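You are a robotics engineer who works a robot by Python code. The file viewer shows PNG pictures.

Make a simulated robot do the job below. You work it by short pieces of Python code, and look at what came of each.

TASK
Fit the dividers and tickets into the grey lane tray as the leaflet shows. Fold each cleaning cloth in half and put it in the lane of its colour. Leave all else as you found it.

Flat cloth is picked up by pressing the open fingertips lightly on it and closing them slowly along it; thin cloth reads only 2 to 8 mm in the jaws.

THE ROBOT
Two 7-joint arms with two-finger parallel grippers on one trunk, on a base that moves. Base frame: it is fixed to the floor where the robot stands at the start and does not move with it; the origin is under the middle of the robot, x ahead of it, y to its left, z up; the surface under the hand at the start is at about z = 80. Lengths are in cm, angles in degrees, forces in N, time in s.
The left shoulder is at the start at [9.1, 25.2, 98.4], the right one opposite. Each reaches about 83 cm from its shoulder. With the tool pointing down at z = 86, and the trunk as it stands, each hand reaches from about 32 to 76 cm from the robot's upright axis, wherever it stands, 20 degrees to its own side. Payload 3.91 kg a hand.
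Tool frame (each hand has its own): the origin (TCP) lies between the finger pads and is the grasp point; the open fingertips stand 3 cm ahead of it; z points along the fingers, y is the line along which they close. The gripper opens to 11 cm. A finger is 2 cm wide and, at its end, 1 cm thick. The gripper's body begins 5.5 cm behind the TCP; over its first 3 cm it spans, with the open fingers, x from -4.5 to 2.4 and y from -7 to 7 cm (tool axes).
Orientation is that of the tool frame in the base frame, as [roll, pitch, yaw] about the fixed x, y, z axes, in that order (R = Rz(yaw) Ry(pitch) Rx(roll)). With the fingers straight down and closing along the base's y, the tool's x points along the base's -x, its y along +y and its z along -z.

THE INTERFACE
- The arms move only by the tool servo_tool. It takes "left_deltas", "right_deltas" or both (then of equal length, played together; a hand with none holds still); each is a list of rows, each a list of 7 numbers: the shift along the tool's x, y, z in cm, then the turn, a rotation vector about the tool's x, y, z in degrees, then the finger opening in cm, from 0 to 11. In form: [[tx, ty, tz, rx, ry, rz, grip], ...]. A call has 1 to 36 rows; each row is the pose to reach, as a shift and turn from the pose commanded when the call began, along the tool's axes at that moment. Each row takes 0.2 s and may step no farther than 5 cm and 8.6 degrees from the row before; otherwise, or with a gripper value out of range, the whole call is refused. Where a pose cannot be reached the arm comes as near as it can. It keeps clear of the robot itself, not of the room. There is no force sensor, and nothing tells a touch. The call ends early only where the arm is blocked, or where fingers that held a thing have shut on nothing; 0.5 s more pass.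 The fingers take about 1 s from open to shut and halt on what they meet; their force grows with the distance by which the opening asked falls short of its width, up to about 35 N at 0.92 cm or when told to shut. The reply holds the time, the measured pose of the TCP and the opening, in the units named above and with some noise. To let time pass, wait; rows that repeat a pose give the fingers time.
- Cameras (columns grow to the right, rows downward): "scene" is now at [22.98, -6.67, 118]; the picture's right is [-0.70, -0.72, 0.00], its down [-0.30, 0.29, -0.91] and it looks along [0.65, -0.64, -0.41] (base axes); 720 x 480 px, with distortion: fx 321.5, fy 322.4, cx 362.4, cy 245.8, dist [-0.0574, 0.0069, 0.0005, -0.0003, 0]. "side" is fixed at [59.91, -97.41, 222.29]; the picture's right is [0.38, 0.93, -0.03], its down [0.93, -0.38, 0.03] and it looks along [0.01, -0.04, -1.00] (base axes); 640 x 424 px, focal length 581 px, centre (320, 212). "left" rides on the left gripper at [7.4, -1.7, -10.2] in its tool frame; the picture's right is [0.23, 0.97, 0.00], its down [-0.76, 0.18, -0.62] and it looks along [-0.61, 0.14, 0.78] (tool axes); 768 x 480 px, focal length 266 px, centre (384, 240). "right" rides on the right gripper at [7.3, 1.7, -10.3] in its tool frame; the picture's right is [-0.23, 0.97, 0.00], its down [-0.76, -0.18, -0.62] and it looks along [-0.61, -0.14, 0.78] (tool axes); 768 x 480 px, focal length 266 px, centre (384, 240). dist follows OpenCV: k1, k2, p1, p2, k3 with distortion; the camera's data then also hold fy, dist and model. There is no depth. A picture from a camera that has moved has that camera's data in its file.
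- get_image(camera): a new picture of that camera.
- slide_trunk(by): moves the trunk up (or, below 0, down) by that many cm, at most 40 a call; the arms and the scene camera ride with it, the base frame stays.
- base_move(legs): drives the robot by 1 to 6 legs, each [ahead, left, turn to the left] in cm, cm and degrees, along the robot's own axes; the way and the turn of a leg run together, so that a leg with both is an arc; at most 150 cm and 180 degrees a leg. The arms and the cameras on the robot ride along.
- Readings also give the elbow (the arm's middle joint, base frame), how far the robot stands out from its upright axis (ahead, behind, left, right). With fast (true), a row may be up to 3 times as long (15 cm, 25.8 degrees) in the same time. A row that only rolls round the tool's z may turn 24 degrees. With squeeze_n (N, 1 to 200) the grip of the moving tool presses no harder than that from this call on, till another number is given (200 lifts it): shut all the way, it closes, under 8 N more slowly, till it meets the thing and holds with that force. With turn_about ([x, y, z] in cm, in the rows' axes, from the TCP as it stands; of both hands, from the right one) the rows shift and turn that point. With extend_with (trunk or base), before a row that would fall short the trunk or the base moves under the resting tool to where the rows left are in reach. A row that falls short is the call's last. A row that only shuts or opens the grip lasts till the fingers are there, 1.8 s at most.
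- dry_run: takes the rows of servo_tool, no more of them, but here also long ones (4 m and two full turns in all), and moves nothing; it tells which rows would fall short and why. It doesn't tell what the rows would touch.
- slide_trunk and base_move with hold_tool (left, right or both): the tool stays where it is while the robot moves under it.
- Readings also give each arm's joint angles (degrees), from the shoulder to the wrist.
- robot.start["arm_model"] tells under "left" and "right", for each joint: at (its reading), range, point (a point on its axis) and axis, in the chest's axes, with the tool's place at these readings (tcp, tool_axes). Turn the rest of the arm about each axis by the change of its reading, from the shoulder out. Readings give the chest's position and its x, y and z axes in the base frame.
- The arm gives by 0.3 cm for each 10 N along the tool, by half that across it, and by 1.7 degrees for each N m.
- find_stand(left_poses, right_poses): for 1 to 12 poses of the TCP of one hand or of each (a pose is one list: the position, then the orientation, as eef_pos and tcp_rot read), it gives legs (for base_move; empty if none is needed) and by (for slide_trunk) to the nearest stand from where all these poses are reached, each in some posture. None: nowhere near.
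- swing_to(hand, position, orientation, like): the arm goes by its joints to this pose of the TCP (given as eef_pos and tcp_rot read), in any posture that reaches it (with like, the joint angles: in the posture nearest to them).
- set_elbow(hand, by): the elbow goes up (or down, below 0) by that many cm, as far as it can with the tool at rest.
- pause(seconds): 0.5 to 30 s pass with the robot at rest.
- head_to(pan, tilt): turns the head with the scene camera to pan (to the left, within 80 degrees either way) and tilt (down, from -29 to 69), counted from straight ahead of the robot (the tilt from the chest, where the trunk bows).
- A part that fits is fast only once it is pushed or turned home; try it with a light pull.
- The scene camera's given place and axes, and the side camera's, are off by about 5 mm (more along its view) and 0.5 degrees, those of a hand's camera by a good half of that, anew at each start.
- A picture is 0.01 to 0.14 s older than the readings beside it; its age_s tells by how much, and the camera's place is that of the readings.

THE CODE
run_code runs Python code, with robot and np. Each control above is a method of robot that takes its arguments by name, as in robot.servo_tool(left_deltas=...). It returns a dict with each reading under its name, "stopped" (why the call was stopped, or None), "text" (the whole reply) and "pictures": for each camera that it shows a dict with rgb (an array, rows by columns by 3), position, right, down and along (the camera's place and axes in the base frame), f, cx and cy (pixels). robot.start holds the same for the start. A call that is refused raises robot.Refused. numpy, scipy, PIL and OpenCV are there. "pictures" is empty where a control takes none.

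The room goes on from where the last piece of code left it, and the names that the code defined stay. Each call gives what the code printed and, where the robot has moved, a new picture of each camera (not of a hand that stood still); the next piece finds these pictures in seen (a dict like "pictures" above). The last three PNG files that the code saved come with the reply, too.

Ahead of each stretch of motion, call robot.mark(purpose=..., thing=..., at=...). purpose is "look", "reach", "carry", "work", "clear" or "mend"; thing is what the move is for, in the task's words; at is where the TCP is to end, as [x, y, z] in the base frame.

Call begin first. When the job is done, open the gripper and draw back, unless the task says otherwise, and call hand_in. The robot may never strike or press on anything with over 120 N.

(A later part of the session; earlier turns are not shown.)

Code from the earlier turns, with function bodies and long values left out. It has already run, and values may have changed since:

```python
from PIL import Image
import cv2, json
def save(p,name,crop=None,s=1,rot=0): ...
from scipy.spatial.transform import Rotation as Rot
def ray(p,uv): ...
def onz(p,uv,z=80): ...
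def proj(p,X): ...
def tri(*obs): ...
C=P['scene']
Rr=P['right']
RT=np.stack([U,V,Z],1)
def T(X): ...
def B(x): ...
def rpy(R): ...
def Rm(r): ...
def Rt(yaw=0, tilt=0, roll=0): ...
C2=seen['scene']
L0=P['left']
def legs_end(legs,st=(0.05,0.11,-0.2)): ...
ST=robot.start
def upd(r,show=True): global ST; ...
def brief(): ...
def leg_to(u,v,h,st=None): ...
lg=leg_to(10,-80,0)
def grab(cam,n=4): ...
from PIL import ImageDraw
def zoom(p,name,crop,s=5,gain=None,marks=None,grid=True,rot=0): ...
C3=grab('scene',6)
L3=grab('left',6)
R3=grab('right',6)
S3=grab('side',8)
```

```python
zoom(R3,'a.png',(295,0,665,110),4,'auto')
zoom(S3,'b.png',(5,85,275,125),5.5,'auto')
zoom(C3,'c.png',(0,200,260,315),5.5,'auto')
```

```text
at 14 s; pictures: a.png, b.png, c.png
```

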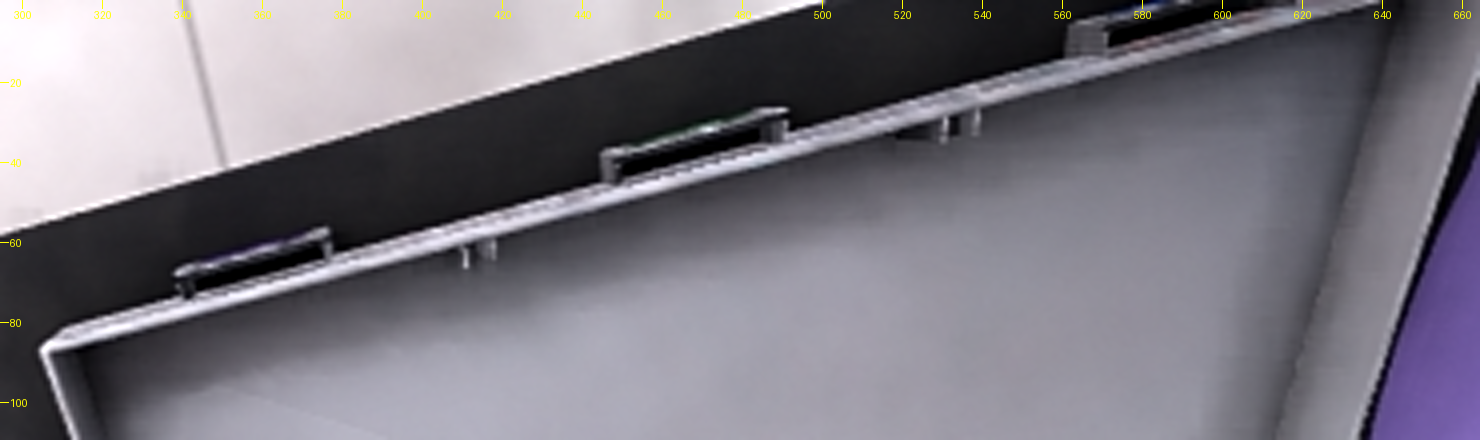

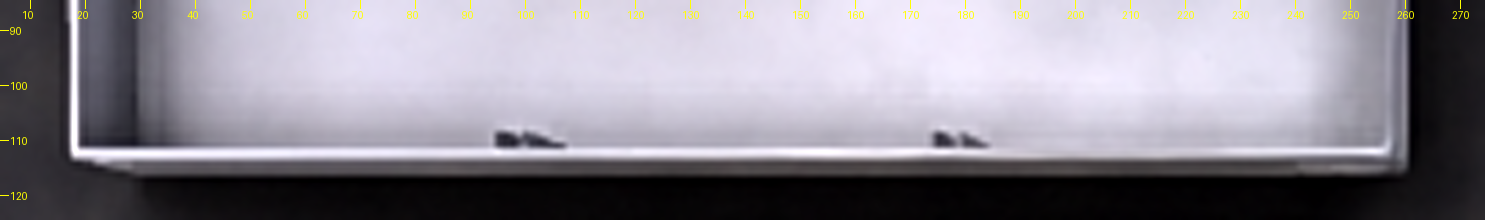

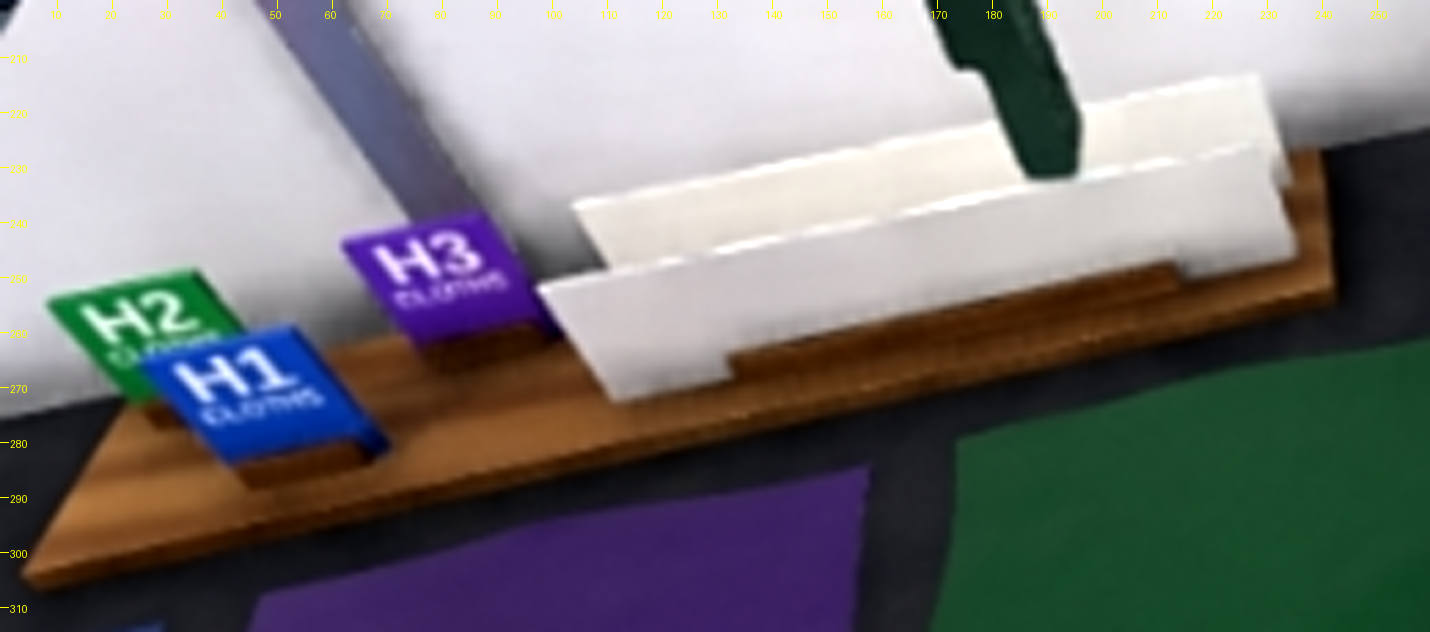

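```python
def tt(*obs):
    X,e=tri(*obs); return T(X),e
obs={
'fdTL':[(C3,(103.5,236.3)),(C,(398.4,205.6)),(S3,(449.5,256.9))],
'fdTR':[(C3,(228,213)),(C,(478.8,195.6)),(S3,(314.5,255.9))],
'ndTL':[(C3,(97,251.5)),(C,(408.1,212.1)),(S3,(449.5,230.5))],
'ndTR':[(C3,(228.5,225.5)),(C,(491.4,200.6)),(S3,(314.3,229.9))],
'ndBL':[(C3,(111,272.5)),(C,(406.4,233.8))],
'ndBR':[(C3,(235,246.5)),(C,(488.5,220.9))],
'H2L':[(C3,(8.3,254)),(C,(329.5,212.4)),(S3,(544.7,257.3))],
'H2R':[(C3,(35.5,248.5)),(C,(350.1,209.9)),(S3,(518.3,257.3))],
'H1L':[(C3,(24.5,264.5)),(C,(356.9,216.4)),(S3,(518.3,231.3))],
'H1R':[(C3,(53,258.8)),(C,(377.4,214.2)),(S3,(492.1,231.3))],
'H3L':[(C3,(61.5,243.5)),(C,(368.8,207.2)),(S3,(491.7,257.1))],
'H3R':[(C3,(86.5,238)),(C,(387.5,205.2)),(S3,(465.3,257.1))],
'rackNL':[(C3,(3.5,303.5)),(C,(333.5,250.5)),(S3,(542.4,216.3))],
'trayFL':[(C3,(305,298)),(L3,(336,167)),(R3,(611,183)),(S3,(257.2,112.8))],
'trayFR':[(C3,(523,241)),(R3,(358,229)),(S3,(17.6,113.2))],
'trayNR':[(C3,(632,340)),(R3,(304.5,86.5))],
'dgNR':[(C3,(286,339)),(L3,(371,140)),(R3,(628,147)),(S3,(278,96))],
'dgFR':[(C3,(274,259)),(L3,(348,246)),(R3,(601,233)),(S3,(279,201))],
}
for k,o in obs.items(): print(k,tt(*o))
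zoom(S3,'a.png',(0,240,640,370),2.2,'auto')
zoom(L3,'b.png',(560,230,768,400),6,'auto')
```

```text
fdTL (array([106.76, -42.01,  88.94]), [0.68, 0.1, 0.69])
fdTR (array([106.7 , -72.68,  88.93]), [0.5, 0.09, 0.46])
ndTL (array([100.73, -42.  ,  88.8 ]), [0.64, 0.14, 0.64])
ndTR (array([100.71, -72.72,  88.89]), [0.46, 0.07, 0.42])
ndBL (array([101.39, -42.3 ,  81.64]), [0.0, 0.0])
ndBR (array([100.97, -73.05,  81.84]), [0.04, 0.04])
H2L (array([106.81, -20.55,  89.3 ]), [0.79, 0.14, 0.71])
H2R (array([106.8 , -26.58,  89.33]), [0.78, 0.05, 0.75])
H1L (array([100.91, -26.5 ,  89.28]), [0.7, 0.11, 0.64])
H1R (array([100.91, -32.48,  89.21]), [0.72, 0.06, 0.7])
H3L (array([106.79, -32.47,  89.37]), [0.73, 0.14, 0.66])
H3R (array([106.74, -38.4 ,  89.44]), [0.6, 0.06, 0.57])
rackNL (array([ 97.8 , -18.67,  81.87]), [0.82, 0.12, 0.76])
trayFL (array([ 73.19, -86.36,  85.82]), [0.65, 0.45, 0.1, 0.37])
trayFR (array([  73.39, -143.12,   85.74]), [0.2, 0.35, 0.17])
trayNR (array([  41.96, -143.27,   85.59]), [0.32, 0.32])
dgNR (array([ 68.47, -81.38,  80.91]), [0.06, 0.24, 0.22, 0.29])
dgFR (array([ 93.27, -81.41,  81.02]), [0.95, 0.11, 1.28, 0.78])
at 14 s; pictures: a.png, b.png
```

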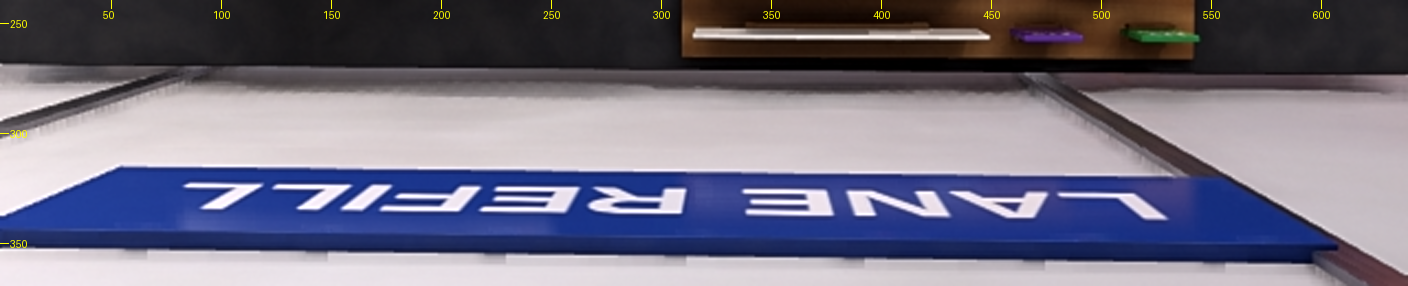

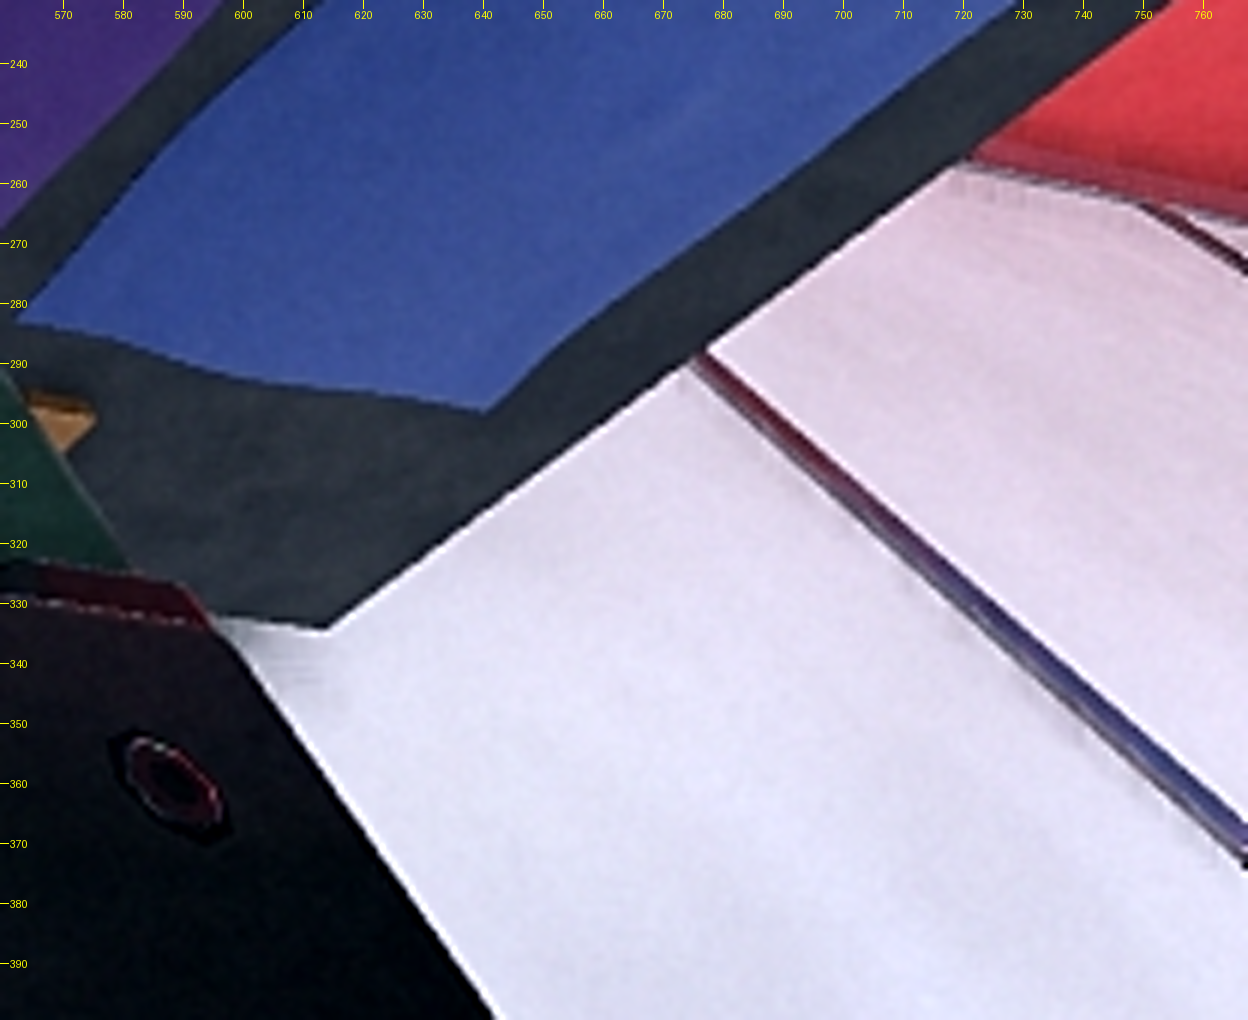

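```python
from scipy.optimize import least_squares
IM={}  # name -> (pic, cam, stop)
IM['C0']=(C,'scene',0);IM['C2']=(C2,'scene',0);IM['R0']=(Rr,'right',0);IM['L0']=(L0,'left',0);IM['S']=(S3,'side',0)
IM['C3']=(C3,'scene',1);IM['L3']=(L3,'left',1);IM['R3']=(R3,'right',1)
CL={'lg':(40,1),'lb':(40,-27.5),'lp':(40,-56.5),'db':(68.4,1),'dp':(68.4,-27.5),'dg':(68.4,-56.5)}
PT={}
for k,(u,v) in CL.items():
    for n,(du,dv) in {'NL':(0,0),'NR':(0,-25),'FL':(25,0),'FR':(25,-25)}.items():
        PT[k+n]=np.array([u+du,v+dv,80.6])
def refine(p,uv,win=4):
    a=np.asarray(p['rgb'],np.float32)
    x,y=int(round(uv[0])),int(round(uv[1]))
    if x<10 or y<10 or x>a.shape[1]-11 or y>a.shape[0]-11: return None
    pa=a[y-10:y+11,x-10:x+11].reshape(-1,3); pa=pa-pa.mean(0)
    w=np.linalg.svd(pa,full_matrices=False)[2][0]
    g=cv2.GaussianBlur((a@w).astype(np.float32),(0,0),0.7)
    c=np.array([[uv]],np.float32)
    cv2.cornerSubPix(g,c,(win,win),(-1,-1),(3,40,0.01))
    return c[0,0].astype(float)
def sheet(items,name,h=12,s=5,cols=10):
    W=(2*h+1)*s
    rows=(len(items)+cols-1)//cols
    im=Image.new('RGB',(cols*W,rows*W)); d=ImageDraw.Draw(im)
    for i,(p,uv,lab) in enumerate(items):
        a=np.pad(np.asarray(p['rgb'],np.float32),((h+2,h+2),(h+2,h+2),(0,0)))
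        x,y=int(round(uv[0])),int(round(uv[1]))
        pa=a[y+2:y+2*h+3,x+2:x+2*h+3]; lo,hi=pa.min(),pa.max(); pa=(pa-lo)/(hi-lo+1e-6)*255
        pa=cv2.resize(pa,None,fx=s,fy=s,interpolation=cv2.INTER_CUBIC)
        ox,oy=(i%cols)*W,(i//cols)*W
        im.paste(Image.fromarray(np.clip(pa,0,255).astype(np.uint8)),(ox,oy))
        X=ox+(uv[0]-x+h+.5)*s;Y=oy+(uv[1]-y+h+.5)*s
        d.ellipse([X-1.5,Y-1.5,X+1.5,Y+1.5],fill=(255,0,0)); d.text((ox+2,oy+2),lab,fill=(255,255,0)); d.rectangle([ox,oy,ox+W,oy+W],outline=(255,255,255))
    im.save(name)
cand=[]
for n,(p,cam,st) in IM.items():
    for k,X in PT.items():
        if (B(X)-p['position'])@p['along']<5: continue
        uv=proj(p,B(X))
        q=refine(p,uv,6)
        if q is None: continue
        q=refine(p,q,3)
        if q is None: continue
        cand.append((n,k,q))
print(len(cand))
sheet([(IM[n][0],q,f'{i} {n} {k}') for i,(n,k,q) in enumerate(cand[:60])],'a.png')
sheet([(IM[n][0],q,f'{i+60} {n} {k}') for i,(n,k,q) in enumerate(cand[60:])],'b.png')
```

```text
121
at 14 s; pictures: a.png, b.png
```

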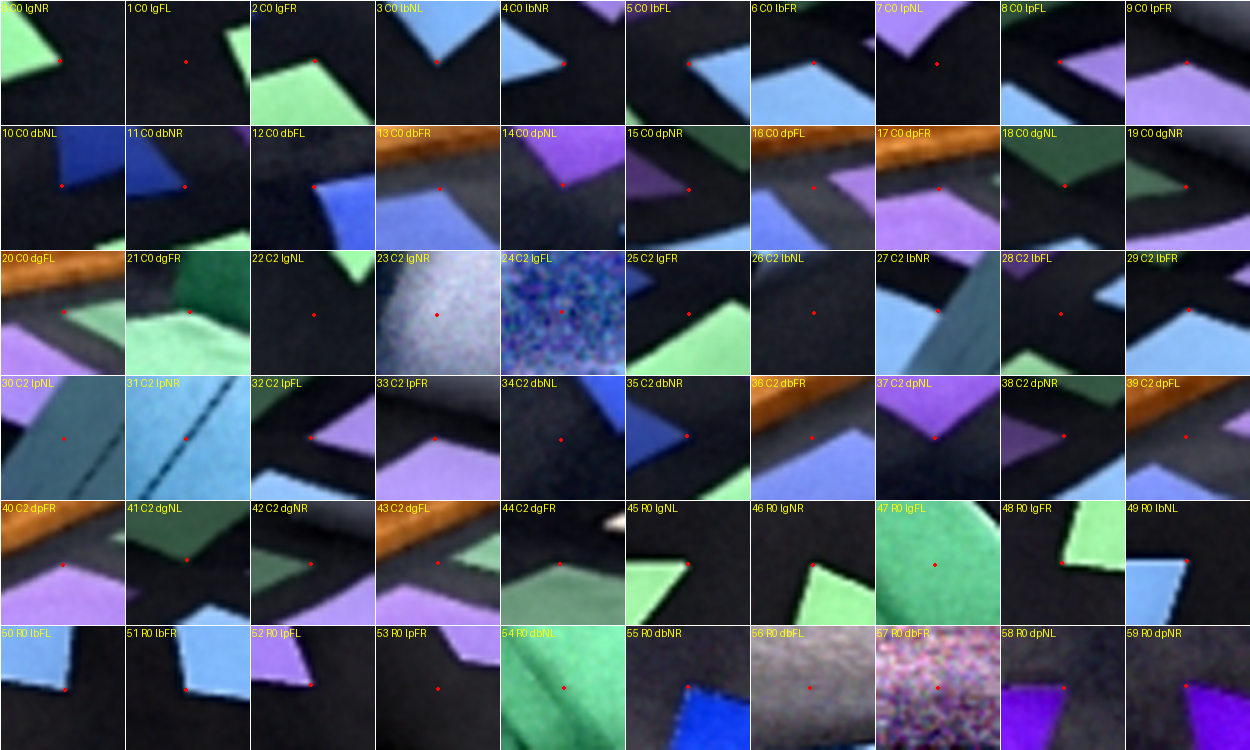

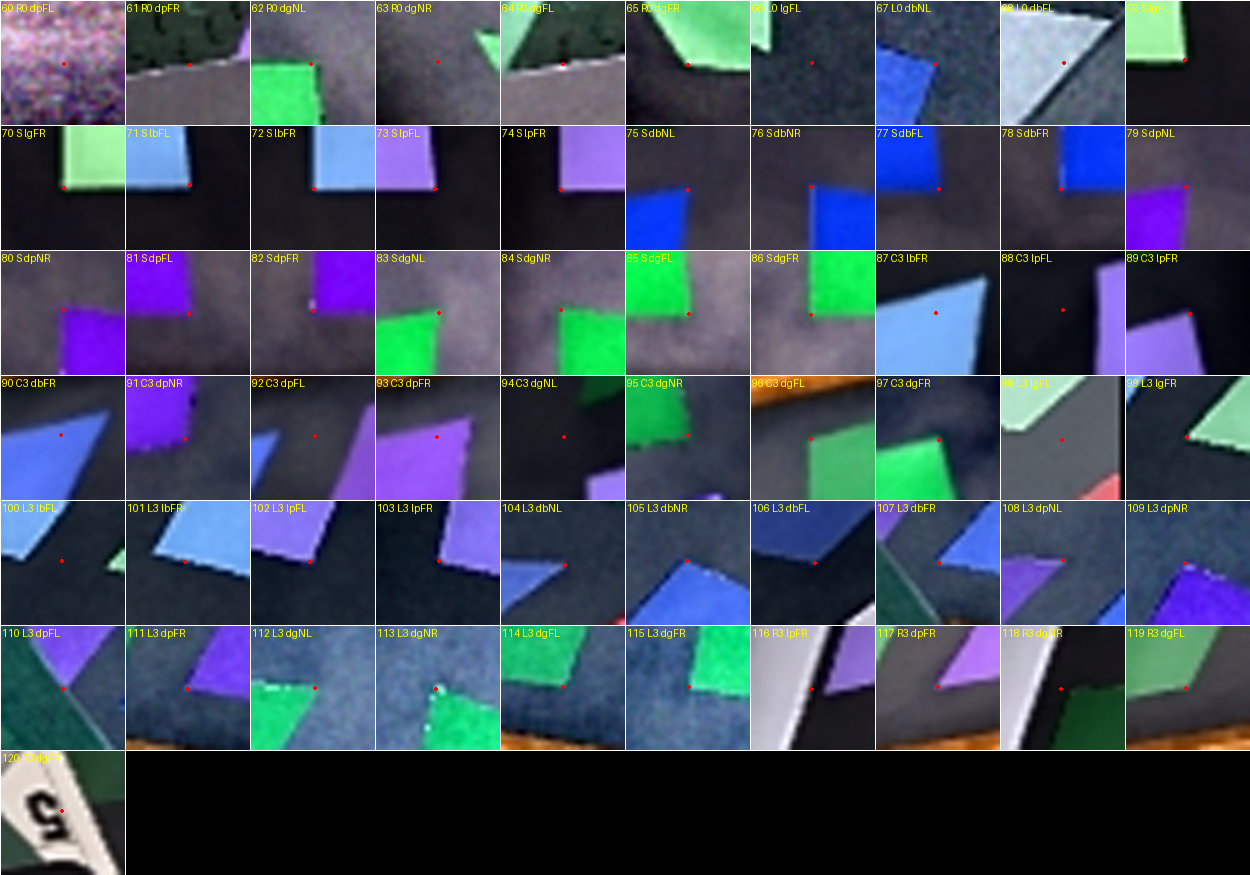

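```python
good=[0,2,3,4,5,6,8,9,10,11,12,13,14,15,17,18,19,20,29,32,33,35,37,38,40,41,42,44,45,46,48,49,50,51,52,55,58,59,62,65,67,69]+list(range(70,87))+[89,91,95,96,97,99,102,103,104,105,106,107,108,109,111,112,113,114,115,117,119]
OBS={}
for i in good:
    n,k,q=cand[i]; OBS[(n,k)]=q
nm={id(C3):'C3',id(C):'C0',id(S3):'S',id(L3):'L3',id(R3):'R3'}
for k,o in obs.items():
    if k.startswith('dg'): continue
    PT[k]=tt(*o)[0]
    for p,uv in o: OBS[(nm[id(p)],k)]=np.array(uv,float)
CAMS=['scene','side','left','right']
MNT={c:np.zeros(6) for c in CAMS}; STOP={0:np.zeros(3)}; PER={}; STOPC={0:np.zeros(3),1:B([10.88,-80.88,0])}
ZT=[80.3]
def corr(p,mnt,stop=None,stc=None,per=None):
    R=np.stack([p['right'],p['down'],p['along']],1); u_,_,vt=np.linalg.svd(R); R=u_@vt
    t=np.array(p['position'],float)+R@mnt[3:]; R=R@Rot.from_rotvec(np.radians(mnt[:3])).as_matrix()
    if per is not None:
        t=t+per[3:]; R=Rot.from_rotvec(np.radians(per[:3])).as_matrix()@R
    if stop is not None:
        Q=Rot.from_rotvec([0,0,np.radians(stop[2])]).as_matrix()
        t=Q@(t-stc)+stc+np.array([stop[0],stop[1],0]); R=Q@R
    q=dict(p); q['position']=t; q['right'],q['down'],q['along']=R.T
    return q
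def cim(n):
    p,cam,st=IM[n]; return corr(p,MNT[cam],STOP.get(st,np.zeros(3)),STOPC[st],PER.get(n))
def isflat(k): return k[:2] in CL and len(k)==4
def BA(verbose=True):
    global MNT,STOP,PER
    names=[n for n in IM if any(o[0]==n for o in OBS)]; pts=sorted({o[1] for o in OBS}); stops=sorted({IM[n][2] for n in names}-{0})
    x0=np.concatenate([np.concatenate([MNT[c] for c in CAMS]),np.concatenate([STOP.get(s,np.zeros(3)) for s in stops]),np.concatenate([PER.get(n,np.zeros(6)) for n in names]),np.concatenate([PT[k] for k in pts]),ZT])
    idx={n:([pts.index(k) for (m,k) in OBS if m==n],np.array([OBS[(m,k)] for (m,k) in OBS if m==n])) for n in names}
    flat=np.array([isflat(k) for k in pts])
    def un(x):
        i=0; M={c:x[6*j:6*j+6] for j,c in enumerate(CAMS)}; i=24
        St={0:np.zeros(3)}
        for s in stops: St[s]=x[i:i+3]; i+=3
        Pe={}
        for n in names: Pe[n]=x[i:i+6]; i+=6
        return M,St,Pe,x[i:-1].reshape(-1,3),x[-1]
    def f(x,det=False):
        M,St,Pe,X,zt=un(x); res=[]; D={}
        for n in names:
            p,cam,st=IM[n]; q=corr(p,M[cam],St[st],STOPC[st],Pe[n])
            e=np.atleast_2d(proj(q,X[idx[n][0]]@RT.T))-idx[n][1]; D[n]=e
            e=e.ravel()/0.45; res.append(e/(1+(e/2.5)**2)**0.25)
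            sg={'scene':(0.08,0.08),'side':(0.001,0.001)}.get(cam,(0.25,0.2)); res.append(Pe[n]/np.repeat(sg,3))
        if det: return D
        for c in CAMS: res.append(M[c]/(np.array([.4,.4,.4,.35,.35,.6]) if c in('scene','side') else np.array([.25,.25,.25,.2,.2,.3])))
        for s in stops: res.append(St[s]/np.array([.8,.8,.5]))
        res.append((X[flat,2]-zt)/0.05)
        return np.concatenate(res)
    s=least_squares(f,x0)
    M,St,Pe,X,zt=un(s.x); MNT=M; STOP.update(St); PER.update(Pe); ZT[0]=zt
    for k,x in zip(pts,X): PT[k]=x
    if verbose:
        print('zt',zt); print(M); print(St)
        for n,e in f(s.x,True).items(): print(n,len(e),'rms',np.sqrt((e**2).mean()).round(2),Pe[n],[(pts[i],ee.round(1)) for i,ee in zip(idx[n][0],e) if np.abs(ee).max()>1.3])
BA()
for it in range(2):
  for n in IM:
    q=cim(n)
    for k in [k for k in PT if isflat(k)]:
        if (n,k) in OBS or sum(1 for o in OBS if o[1]==k)==0: continue
        if (B(PT[k])-q['position'])@q['along']<5: continue
        uv=proj(q,B(PT[k])); r_=refine(q,uv,3)
        if r_ is not None and 0.02<np.linalg.norm(r_-uv)<1.2: OBS[(n,k)]=r_
  BA(it==1)
for k,v in PT.items(): print(k,v)
```

```text
zt 80.29110393604216
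{'scene': array([-0.36, -0.1 , -0.18, -0.17,  0.21, -0.7 ]), 'side': array([ 0.03,  0.05,  0.03, -0.06, -0.16,  0.5 ]), 'left': array([0.1 , 0.04, 0.15, 0.08, 0.05, 0.14]), 'right': array([-0.05,  0.09, -0.32, -0.15,  0.02, -0.05])}
{0: array([0., 0., 0.]), 1: array([-0.18,  0.28,  0.04])}
C0 31 rms 0.22 [-0.    0.02 -0.01  0.   -0.03 -0.02] []
C2 10 rms 0.2 [-0.01 -0.02  0.01  0.01  0.02  0.01] []
R0 12 rms 0.15 [-0.09  0.    0.2   0.02  0.04  0.09] []
L0 1 rms 0.02 [ 0.01  0.05 -0.04 -0.05 -0.01 -0.03] []
S 31 rms 0.23 [ 0.  0. -0. -0.  0. -0.] []
C3 21 rms 0.27 [ 0.    0.01 -0.   -0.    0.02  0.02] [('trayFL', array([-1.4,  0.2]))]
L3 15 rms 0.41 [ 0.11  0.04 -0.06  0.14  0.06  0.01] [('trayFL', array([-1.9,  0.6]))]
R3 5 rms 0.25 [-0.05 -0.    0.1  -0.12 -0.15 -0.06] []
zt 80.16975352868594
{'scene': array([-0.37, -0.14, -0.19, -0.08,  0.31, -0.74]), 'side': array([ 0.02,  0.04, -0.03, -0.09, -0.15,  0.51]), 'left': array([ 0.11,  0.05,  0.15,  0.12, -0.03,  0.12]), 'right': array([-0.03,  0.1 , -0.37, -0.19, -0.01, -0.04])}
{0: array([0., 0., 0.]), 1: array([-0.1 ,  0.13,  0.04])}
C0 34 rms 0.22 [-0.02  0.02  0.    0.01 -0.06 -0.03] []
C2 18 rms 0.2 [ 0.01 -0.04 -0.01  0.01  0.05  0.04] []
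R0 15 rms 0.18 [-0.12  0.01  0.25  0.01  0.02  0.06] []
L0 2 rms 0.19 [ 0.04  0.07 -0.07 -0.09  0.02 -0.05] []
S 31 rms 0.24 [ 0.  0.  0. -0. -0. -0.] []
C3 27 rms 0.25 [-0.    0.02 -0.    0.    0.02  0.01] [('trayFL', array([-1.4,  0.2]))]
L3 18 rms 0.38 [ 0.08  0.04 -0.01  0.11  0.06 -0.  ] [('trayFL', array([-1.8,  0.6]))]
R3 5 rms 0.26 [-0.04  0.01  0.1  -0.14 -0.16 -0.05] []
lgNL [39.81  0.95 80.17]
lgNR [ 39.49 -24.05  80.17]
lgFL [65.05  0.2  80.17]
lgFR [ 64.72 -24.63  80.17]
lbNL [ 39.93 -27.59  80.17]
lbNR [ 39.58 -52.45  80.17]
lbFL [ 65.15 -28.23  80.2 ]
lbFR [ 64.83 -53.14  80.16]
lpNL [ 40.  -56.5  80.6]
lpNR [ 40.  -81.5  80.6]
lpFL [ 65.25 -56.68  80.17]
lpFR [ 64.93 -81.54  80.16]
dbNL [68.35  0.88 80.17]
dbNR [ 68.02 -23.88  80.17]
dbFL [93.43  0.32 80.16]
dbFR [ 93.11 -24.5   80.18]
dpNL [ 68.43 -27.57  80.17]
dpNR [ 68.2  -52.39  80.17]
dpFL [ 93.56 -28.24  80.16]
dpFR [ 93.21 -52.91  80.17]
dgNL [ 68.56 -56.09  80.15]
dgNR [ 68.29 -80.8   80.18]
dgFL [ 93.57 -56.76  80.19]
dgFR [ 93.28 -81.43  80.17]
fdTL [106.31 -41.41  88.26]
fdTR [106.4  -72.23  88.2 ]
ndTL [100.24 -41.41  88.18]
ndTR [100.39 -72.28  88.2 ]
ndBL [100.09 -41.38  81.34]
ndBR [100.01 -72.15  81.4 ]
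H2L [106.22 -19.93  88.63]
H2R [106.25 -25.95  88.65]
H1L [100.31 -25.9   88.66]
H1R [100.36 -31.89  88.58]
H3L [106.26 -31.87  88.68]
H3R [106.24 -37.8   88.78]
rackNL [ 97.16 -18.05  81.21]
trayFL [ 73.   -86.02  85.04]
trayFR [  73.33 -143.3    85.06]
trayNR [  41.68 -144.08   84.44]
at 14 s; pictures: none, as the robot has not moved
```

```python
c0,c2,c3,s3,l0,l3,r0,r3=[cim(n) for n in ('C0','C2','C3','S','L0','L3','R0','R3')]
zoom(C,'a.png',(330,0,450,200),5,'auto')
zoom(S3,'b.png',(440,260,640,380),6,'auto')
zoom(C3,'c.png',(0,0,500,250),3,'auto')
```

```text
at 14 s; pictures: a.png, b.png, c.png
```

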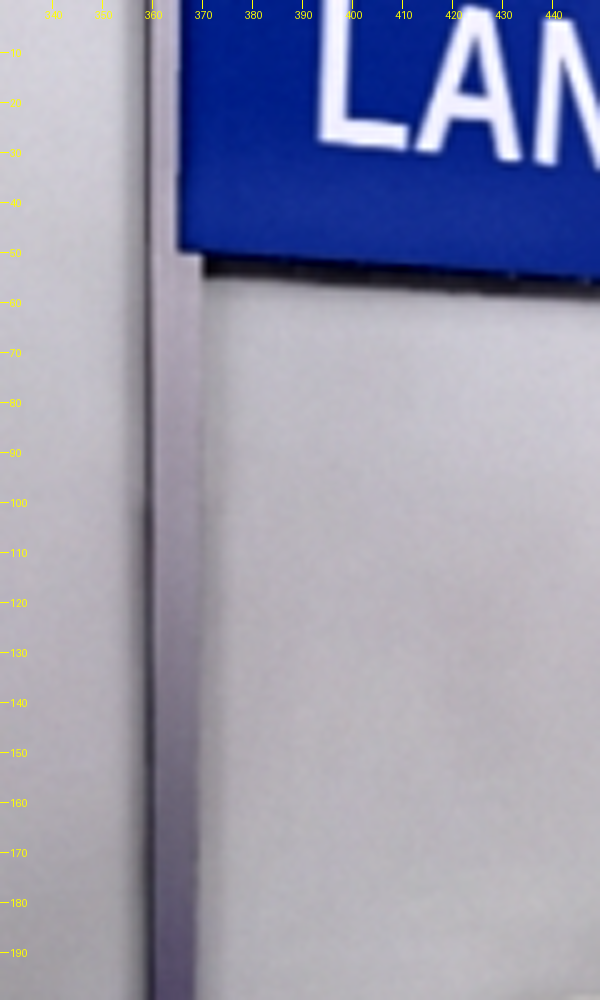

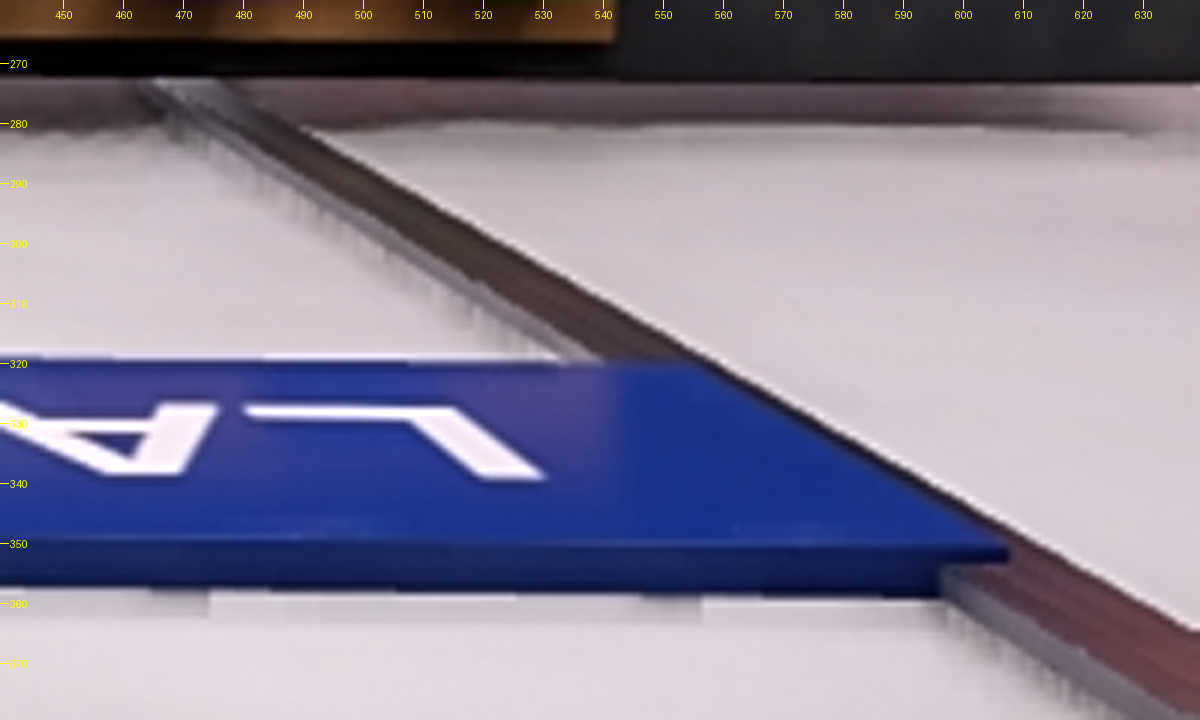

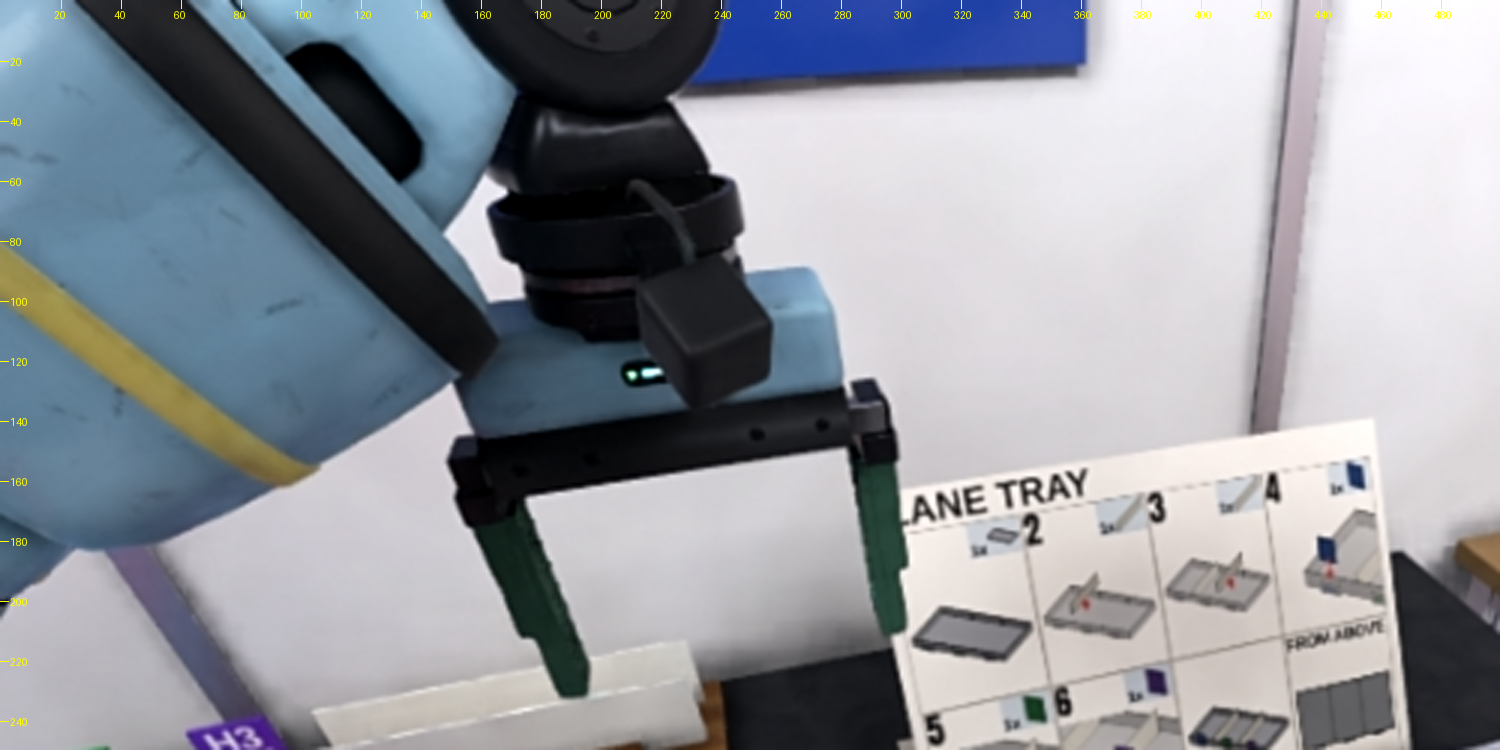

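```python
print('sign BL',tt((c0,(364.8,49.8)),(s3,(555,320.3))))
print('sign BR',tt((c3,(361,21)),(s3,(55,315))))
def onu(p,uv,u):
    o,d=ray(p,uv);o=T(o);d=T(d);return o+d*(u-o[0])/d[0]
def onv(p,uv,v):
    o,d=ray(p,uv);o=T(o);d=T(d);return o+d*(v-o[1])/d[1]
def onzt(p,uv,z): return T(onz(p,uv,z))
sb=tt((c0,(364.8,49.8)),(s3,(555,320.3)))[0]
top=onu(s3,(607.5,350.5),sb[0]);print('sign top',top,'wall there',onzt(s3,(596,359),top[2]))
print('table back',onzt(s3,(540,273),80.1),onzt(s3,(100,269),80.1),'rack back',onzt(s3,(540,266.3),81.2))
def tool_of(r,h): return np.array(r[h+'_eef_pos'],float),Rm(r[h+'_tcp_rot'])
def totool(X,r,h):
    p,R=tool_of(r,h); return (np.array(X)-p)@R
# rail corners in left tool frame
for name,a,b in [('rail -y bottom front',(160,273),(282,147)),('rail -y top front',(88,354),(281,129)),('rail +y top front',(650,411),(157,145)),('screw1',(182,309),(273.5,141)),('screw4',(588,360),(172.5,156.5))]:
    X,e=tri((l3,a),(c3,b)); print(name,totool(X,ST,'left'),e)
zoom(L3,'a.png',(190,150,320,290),8,'auto')
zoom(L3,'b.png',(450,195,610,340),7,'auto')
zoom(C3,'c.png',(140,110,320,245),7,'auto')
```

```text
sign BL (array([111.92, -32.66, 129.84]), [0.08, 0.08])
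sign BR (array([ 112.07, -112.38,  129.9 ]), [0.05, 0.05])
sign top [111.92 -32.73 147.63] wall there [113.02 -34.14 147.63]
table back [110.86 -17.98  80.1 ] [ 111.01 -125.69   80.1 ] rack back [109.11 -18.38  81.2 ]
rail -y bottom front [ 2.19 -5.06 -5.97] [0.08, 0.08]
rail -y top front [ 1.95 -5.24 -7.69] [0.08, 0.08]
rail +y top front [ 2.16  5.85 -7.86] [0.01, 0.01]
screw1 [ 1.9  -4.35 -6.59] [0.08, 0.08]
screw4 [ 2.19  4.98 -6.72] [0.11, 0.11]
at 14 s; pictures: a.png, b.png, c.png
```

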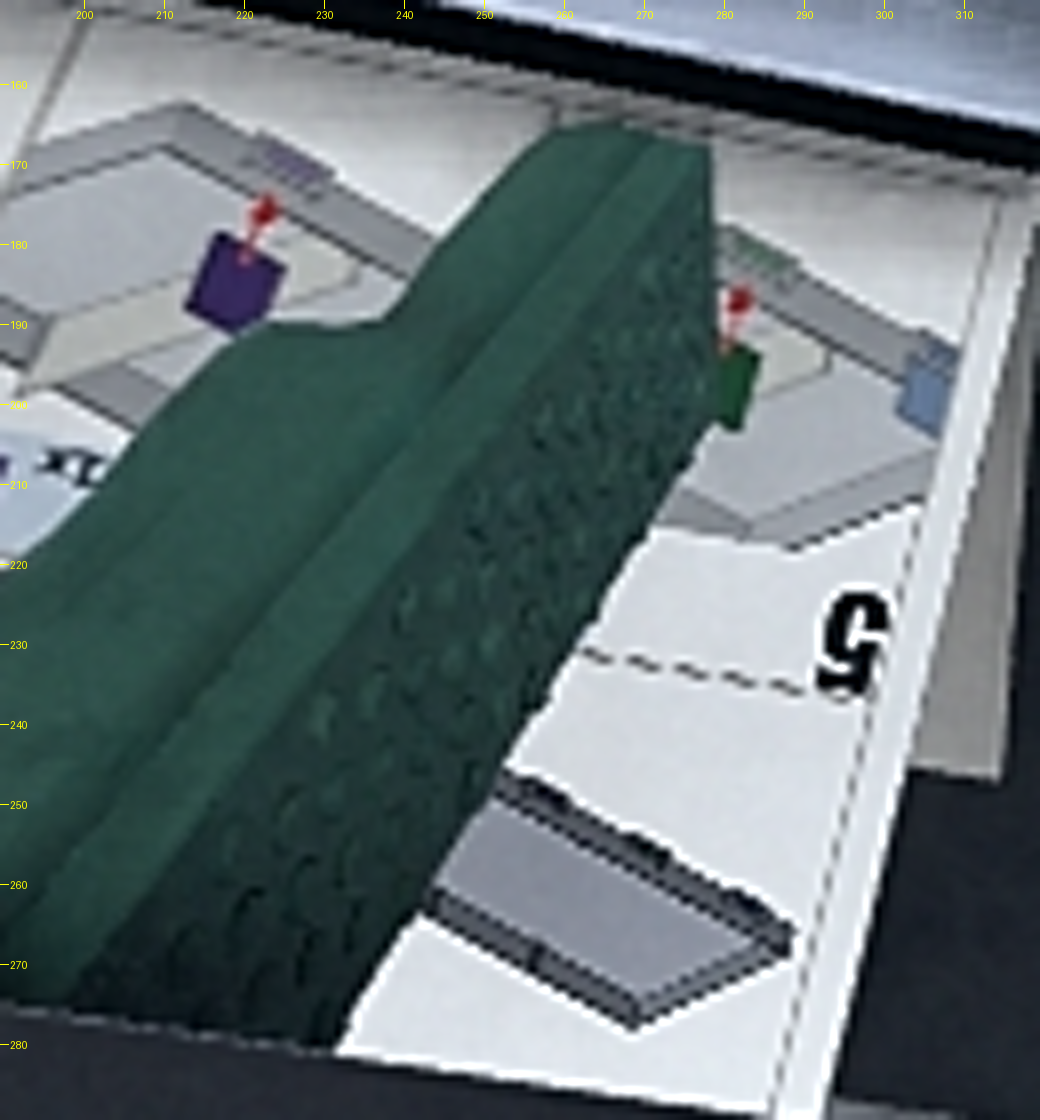

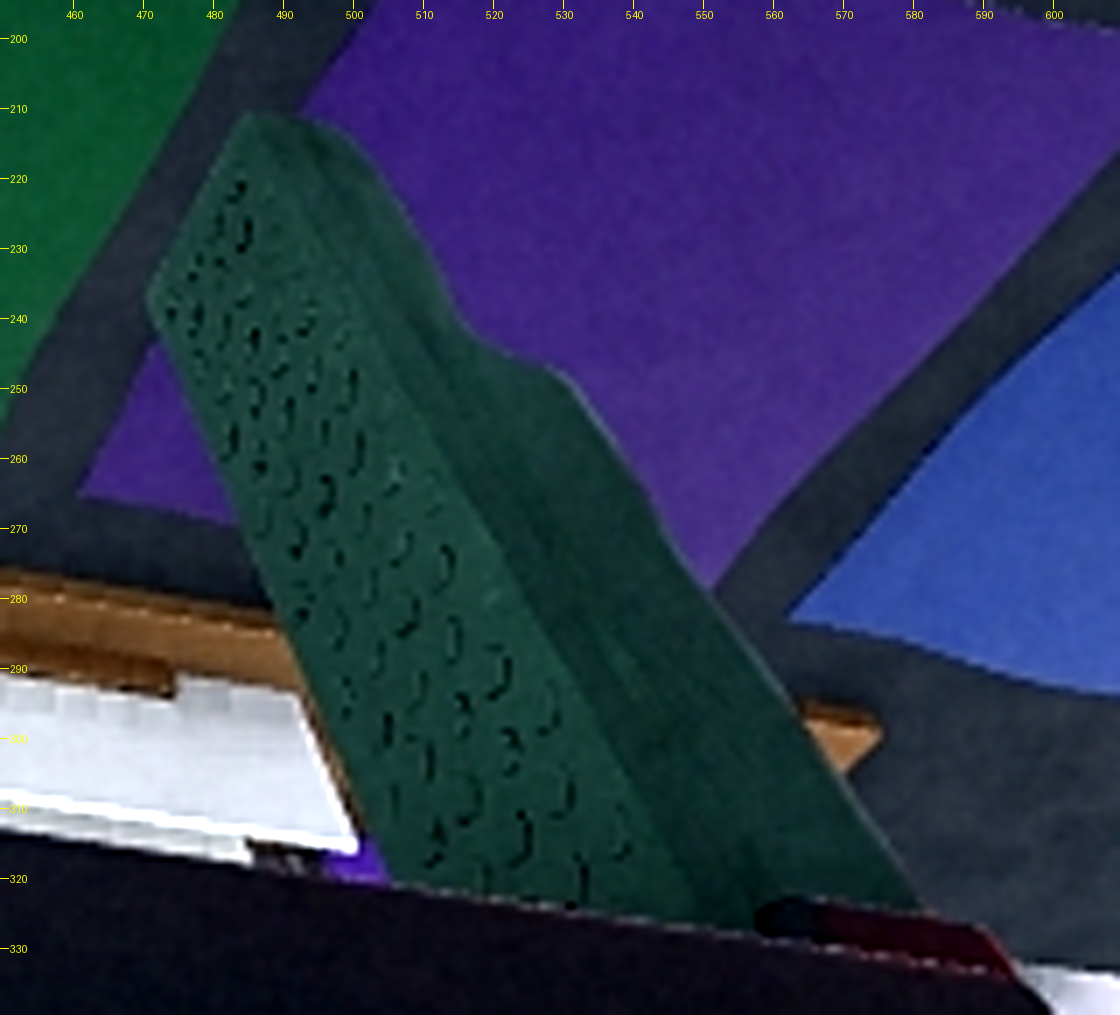

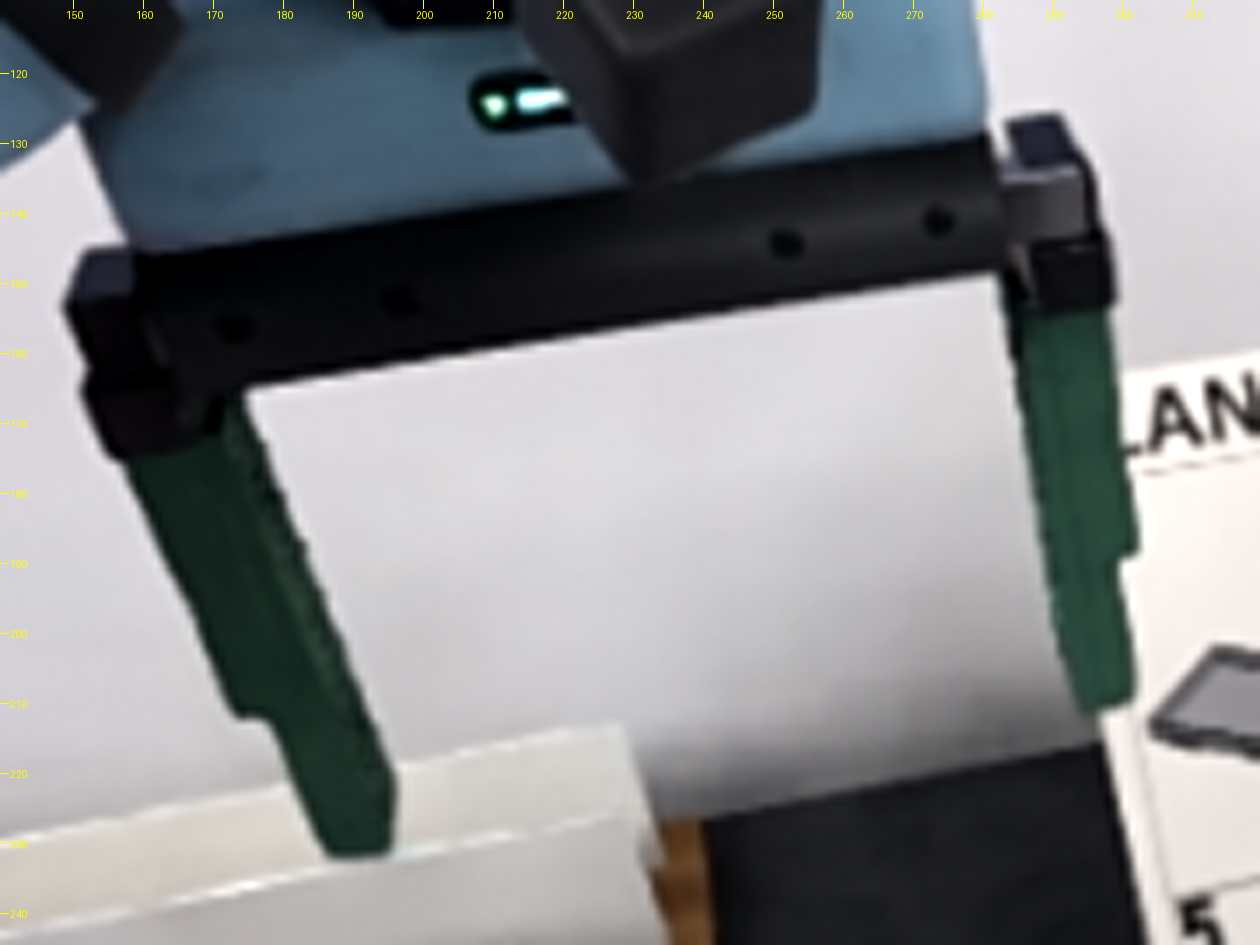

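```python
AM=robot.start['arm_model']
def fk(h,q,full=False):
    m=AM[h]; R=np.eye(3); t=np.zeros(3); pts=[];axs=[]
    for i in range(7):
        a=np.array(m['axis'][i]);a=a/np.linalg.norm(a);p=np.array(m['point'][i])
        pts.append(R@p+t);axs.append(R@a)
        th=np.radians(q[i]-m['at'][i]);K=np.array([[0,-a[2],a[1]],[a[2],0,-a[0]],[-a[1],a[0],0]])
        Ri=np.eye(3)+np.sin(th)*K+(1-np.cos(th))*K@K
        t=t+R@(p-Ri@p);R=R@Ri
    P_=R@np.array(m['tcp'])+t;Rw=R@np.array(m['tool_axes']).T
    return (P_,Rw,np.array(pts),np.array(axs)) if full else (P_,Rw)
def chest_of(stand,tr=20):
    # stand (u,v,h) table frame; tr trunk offset from start
    f=tr/20; cx=7.44+(3.11-7.44)*f; cz=99.63+(119.22-99.63)*f; pit=36.6+(21.6-36.6)*f
    Rz=Rot.from_euler('z',stand[2],degrees=True).as_matrix()
    return np.array([stand[0],stand[1],0])+Rz@np.array([cx,0,cz]), Rz@Rot.from_euler('y',pit,degrees=True).as_matrix()
def ik(h,p,R,stand,tr=20,q0=None,w=0.02):
    # p,R in table frame
    c,Rc=chest_of(stand,tr); pc=Rc.T@(np.array(p)-c); Rl=Rc.T@R
    rg=np.array(AM[h]['range']); q0=np.clip(np.array(q0 if q0 is not None else ST[h+'_joint angles'],float),rg[:,0]+2.1,rg[:,1]-2.1)
    def f(q):
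        P_,Rw=fk(h,q); m=np.minimum(q-rg[:,0],rg[:,1]-q)
        return np.r_[(P_-pc)*3,np.degrees(Rot.from_matrix(Rl.T@Rw).as_rotvec())*1.5,w*0.1*(q-q0),0.02*np.maximum(0,20-m)]
    s=least_squares(f,q0,bounds=(rg[:,0]+2,rg[:,1]-2),max_nfev=80)
    P_,Rw,pts,_=fk(h,s.x,True)
    e=np.linalg.norm(P_-pc);er=np.degrees(Rot.from_matrix(Rl.T@Rw).magnitude())
    return s.x,e,er,pts@Rc.T+c
def RtT(yaw=0,tilt=0,roll=0): return RT.T@Rt(yaw,tilt,roll)
Rc=np.array(ST['chest axes']).T
for h in ('left','right'):
    P_,Rw=fk(h,ST[h+'_joint angles']); print(Rc@P_+ST['chest position'],ST[h+'_eef_pos'],rpy(Rc@Rw),ST[h+'_tcp_rot'])
tg={'near':([100.3,-56.8,89],RtT(-90)),'far':([106.35,-56.8,89],RtT(-90)),'farup':([106.35,-56.8,95],RtT(-90)),'s1':([57.5,-105.5,88],RtT(0)),'s2':([57.5,-124.5,88],RtT(0)),'s2up':([57.5,-124.5,100],RtT(0))}
for stand in [(28,-85,-37),(30,-85,-45),(30,-88,-55),(27,-88,-60)]:
  for tr in (20,12):
    print(stand,tr)
    for k,(p,R) in tg.items():
        q,e,er,pts=ik('left',p,R,stand,tr); print('   ',k,q.round(0),round(e,1),round(er,1),'elb',pts[3].round(0))
for uv,x in [((278,167.5),(1,-5.5,3)),((279,201),(-1,-5.5,3)),((484.5,210.8),(1,5.5,3)),((470.3,236.5),(-1,5.5,3))]:
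    p,R=tool_of(ST,'left'); print(uv,proj(L3,p+R@np.array(x)),proj(corr(L3,MNT['left']),p+R@np.array(x)))
```

```text
[ 24.99 -97.72 118.22] [24.97, -97.72, 118.21] [-179.68   -0.4   157.67] [-179.7, -0.4, 157.7]
[  -9.34 -136.94  127.86] [-9.32, -136.95, 127.82] [179.96   0.47 157.82] [179.9, 0.5, 157.9]
(28, -85, -37) 20
    near [ 90.  82. -84.  72.  92. -75. -63.] 0.0 0.0 elb [ 72. -46. 116.]
    far [ 89.  69. -74.  47.  88. -80. -76.] 0.0 0.0 elb [ 76. -52. 113.]
    farup [ 96.  71. -75.  51.  86. -87. -74.] 0.0 0.0 elb [ 76. -51. 116.]
    s1 [ 88.  17. -86. 112.  67. -95. 130.] 0.0 0.0 elb [ 75. -80. 105.]
    s2 [ 96. -13. -89.  59.  74. -86. 110.] 0.0 0.0 elb [ 65. -95. 110.]
    s2up [111. -12. -87.  64.  88. -92. 113.] 0.0 0.0 elb [ 67. -95. 118.]
(28, -85, -37) 12
    near [103.  88. -79.  79.  90. -86. -62.] 0.0 0.0 elb [ 72. -45. 110.]
    far [102.  75. -73.  57.  86. -90. -72.] 0.0 0.0 elb [ 76. -50. 108.]
    farup [119.  76. -84.  56.  86. -96. -72.] 0.0 0.0 elb [ 76. -50. 111.]
    s1 [107.  17. -86. 119.  81. -95. 138.] 0.0 0.0 elb [ 78. -83. 105.]
    s2 [111. -11. -87.  68.  82. -91. 116.] 0.0 0.0 elb [ 68. -96. 107.]
    s2up [127. -12. -87.  66.  98. -95. 115.] 0.0 0.0 elb [ 68. -96. 116.]
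(30, -85, -45) 20
    near [100.  99. -99.  83.  95. -70. -62.] 0.0 0.0 elb [ 73. -46. 118.]
    far [ 91.  88. -89.  63.  99. -72. -71.] 0.0 0.0 elb [ 78. -50. 117.]
    farup [ 99.  91. -87.  66.  94. -82. -70.] 0.0 0.0 elb [ 77. -49. 118.]
    s1 [ 87.  24. -87. 120.  67. -95. 140.] 0.0 0.0 elb [ 79. -84. 105.]
    s2 [ 92.  -3. -83.  72.  68. -91. 119.] 0.0 0.0 elb [ 70. -96. 107.]
    s2up [108.  -2. -84.  76.  84. -95. 123.] 0.0 0.0 elb [ 72. -97. 116.]
(30, -85, -45) 12
    near [112. 104. -90.  88.  92. -84. -61.] 0.0 0.0 elb [ 72. -45. 111.]
    far [106.  94. -84.  70.  93. -85. -69.] 0.0 0.0 elb [ 77. -49. 111.]
    farup [109.  94. -76.  70.  89. -96. -69.] 0.0 0.0 elb [ 77. -49. 111.]
    s1 [107.  23. -87. 127.  81. -95. 148.] 0.0 0.0 elb [ 82. -87. 105.]
    s2 [107.  -2. -83.  80.  78. -95. 125.] 0.0 0.0 elb [ 73. -98. 105.]
    s2up [126.  -2. -86.  78.  98. -95. 125.] 0.0 0.0 elb [ 73. -98. 116.]
(30, -88, -55) 20
    near [ 113.  117. -109.   82.   92.  -72.  -70.] 0.0 0.0 elb [ 72. -50. 117.]
    far [ 112.  105. -111.   63.  100.  -71.  -79.] 0.0 0.0 elb [ 77. -54. 117.]
    farup [113. 108. -99.  66.  93. -83. -77.] 0.0 0.0 elb [ 76. -53. 118.]
    s1 [ 84.  38. -86. 134.  65. -95. 150.] 0.0 0.0 elb [ 83. -88. 105.]
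    s2 [ 87.  14. -79.  93.  67. -95. 130.] 0.0 0.0 elb [ 75. -99. 105.]
    s2up [107.  16. -84.  97.  86. -95. 136.] 0.0 0.0 elb [  77. -101.  116.]
(30, -88, -55) 12
    near [120. 122. -95.  86.  89. -87. -71.] 0.0 0.0 elb [ 70. -50. 110.]
    far [118. 110. -95.  68.  92. -86. -78.] 0.0 0.0 elb [ 76. -53. 110.]
    farup [115. 110. -82.  68.  89. -95. -78.] 0.0 0.0 elb [ 76. -53. 111.]
    s1 [104.  37. -85. 141.  81. -96. 158.] 0.0 0.0 elb [ 85. -91. 104.]
    s2 [107.  16. -83. 100.  80. -95. 138.] 0.0 0.0 elb [  78. -102.  105.]
    s2up [126.  16. -86.  98.  99. -95. 138.] 0.0 0.0 elb [  78. -102.  116.]
(27, -88, -60) 20
    near [ 118.  119. -110.   73.   92.  -75.  -76.] 0.0 0.0 elb [ 71. -53. 116.]
    far [ 120.  106. -118.   50.  101.  -74.  -87.] 0.0 0.0 elb [ 77. -58. 116.]
    farup [ 116.  108. -101.   54.   93.  -84.  -84.] 0.0 0.0 elb [ 76. -57. 117.]
    s1 [ 78.  48. -80. 137.  64. -95. 146.] 0.0 0.0 elb [ 81. -86. 106.]
    s2 [ 86.  24. -77.  98.  67. -95. 130.] 0.0 0.0 elb [ 75. -99. 105.]
    s2up [107.  26. -83. 101.  87. -95. 135.] 0.0 0.0 elb [  77. -101.  116.]
(27, -88, -60) 12
    near [121. 123. -95.  76.  88. -88. -77.] 0.0 0.0 elb [ 70. -53. 109.]
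    far [120. 111. -96.  55.  91. -87. -85.] 0.0 0.0 elb [ 76. -57. 110.]
    farup [115. 111. -82.  55.  88. -95. -85.] 0.0 0.0 elb [ 76. -57. 111.]
    s1 [ 139.   42. -121.  142.   88.  -68.  155.] 1.0 1.3 elb [ 82. -93. 119.]
    s2 [106.  26. -82. 105.  81. -95. 137.] 0.0 0.0 elb [  78. -102.  105.]
    s2up [127.  26. -86. 103. 100. -95. 137.] 0.0 0.0 elb [  78. -102.  116.]
(278, 167.5) [283.16 158.09] [279.57 158.73]
(279, 201) [283.31 192.27] [280.04 193.17]
(484.5, 210.8) [482.21 200.63] [480.51 201.09]
(470.3, 236.5) [467.57 228.41] [465.97 229.08]
at 14 s; pictures: none, as the robot has not moved
```

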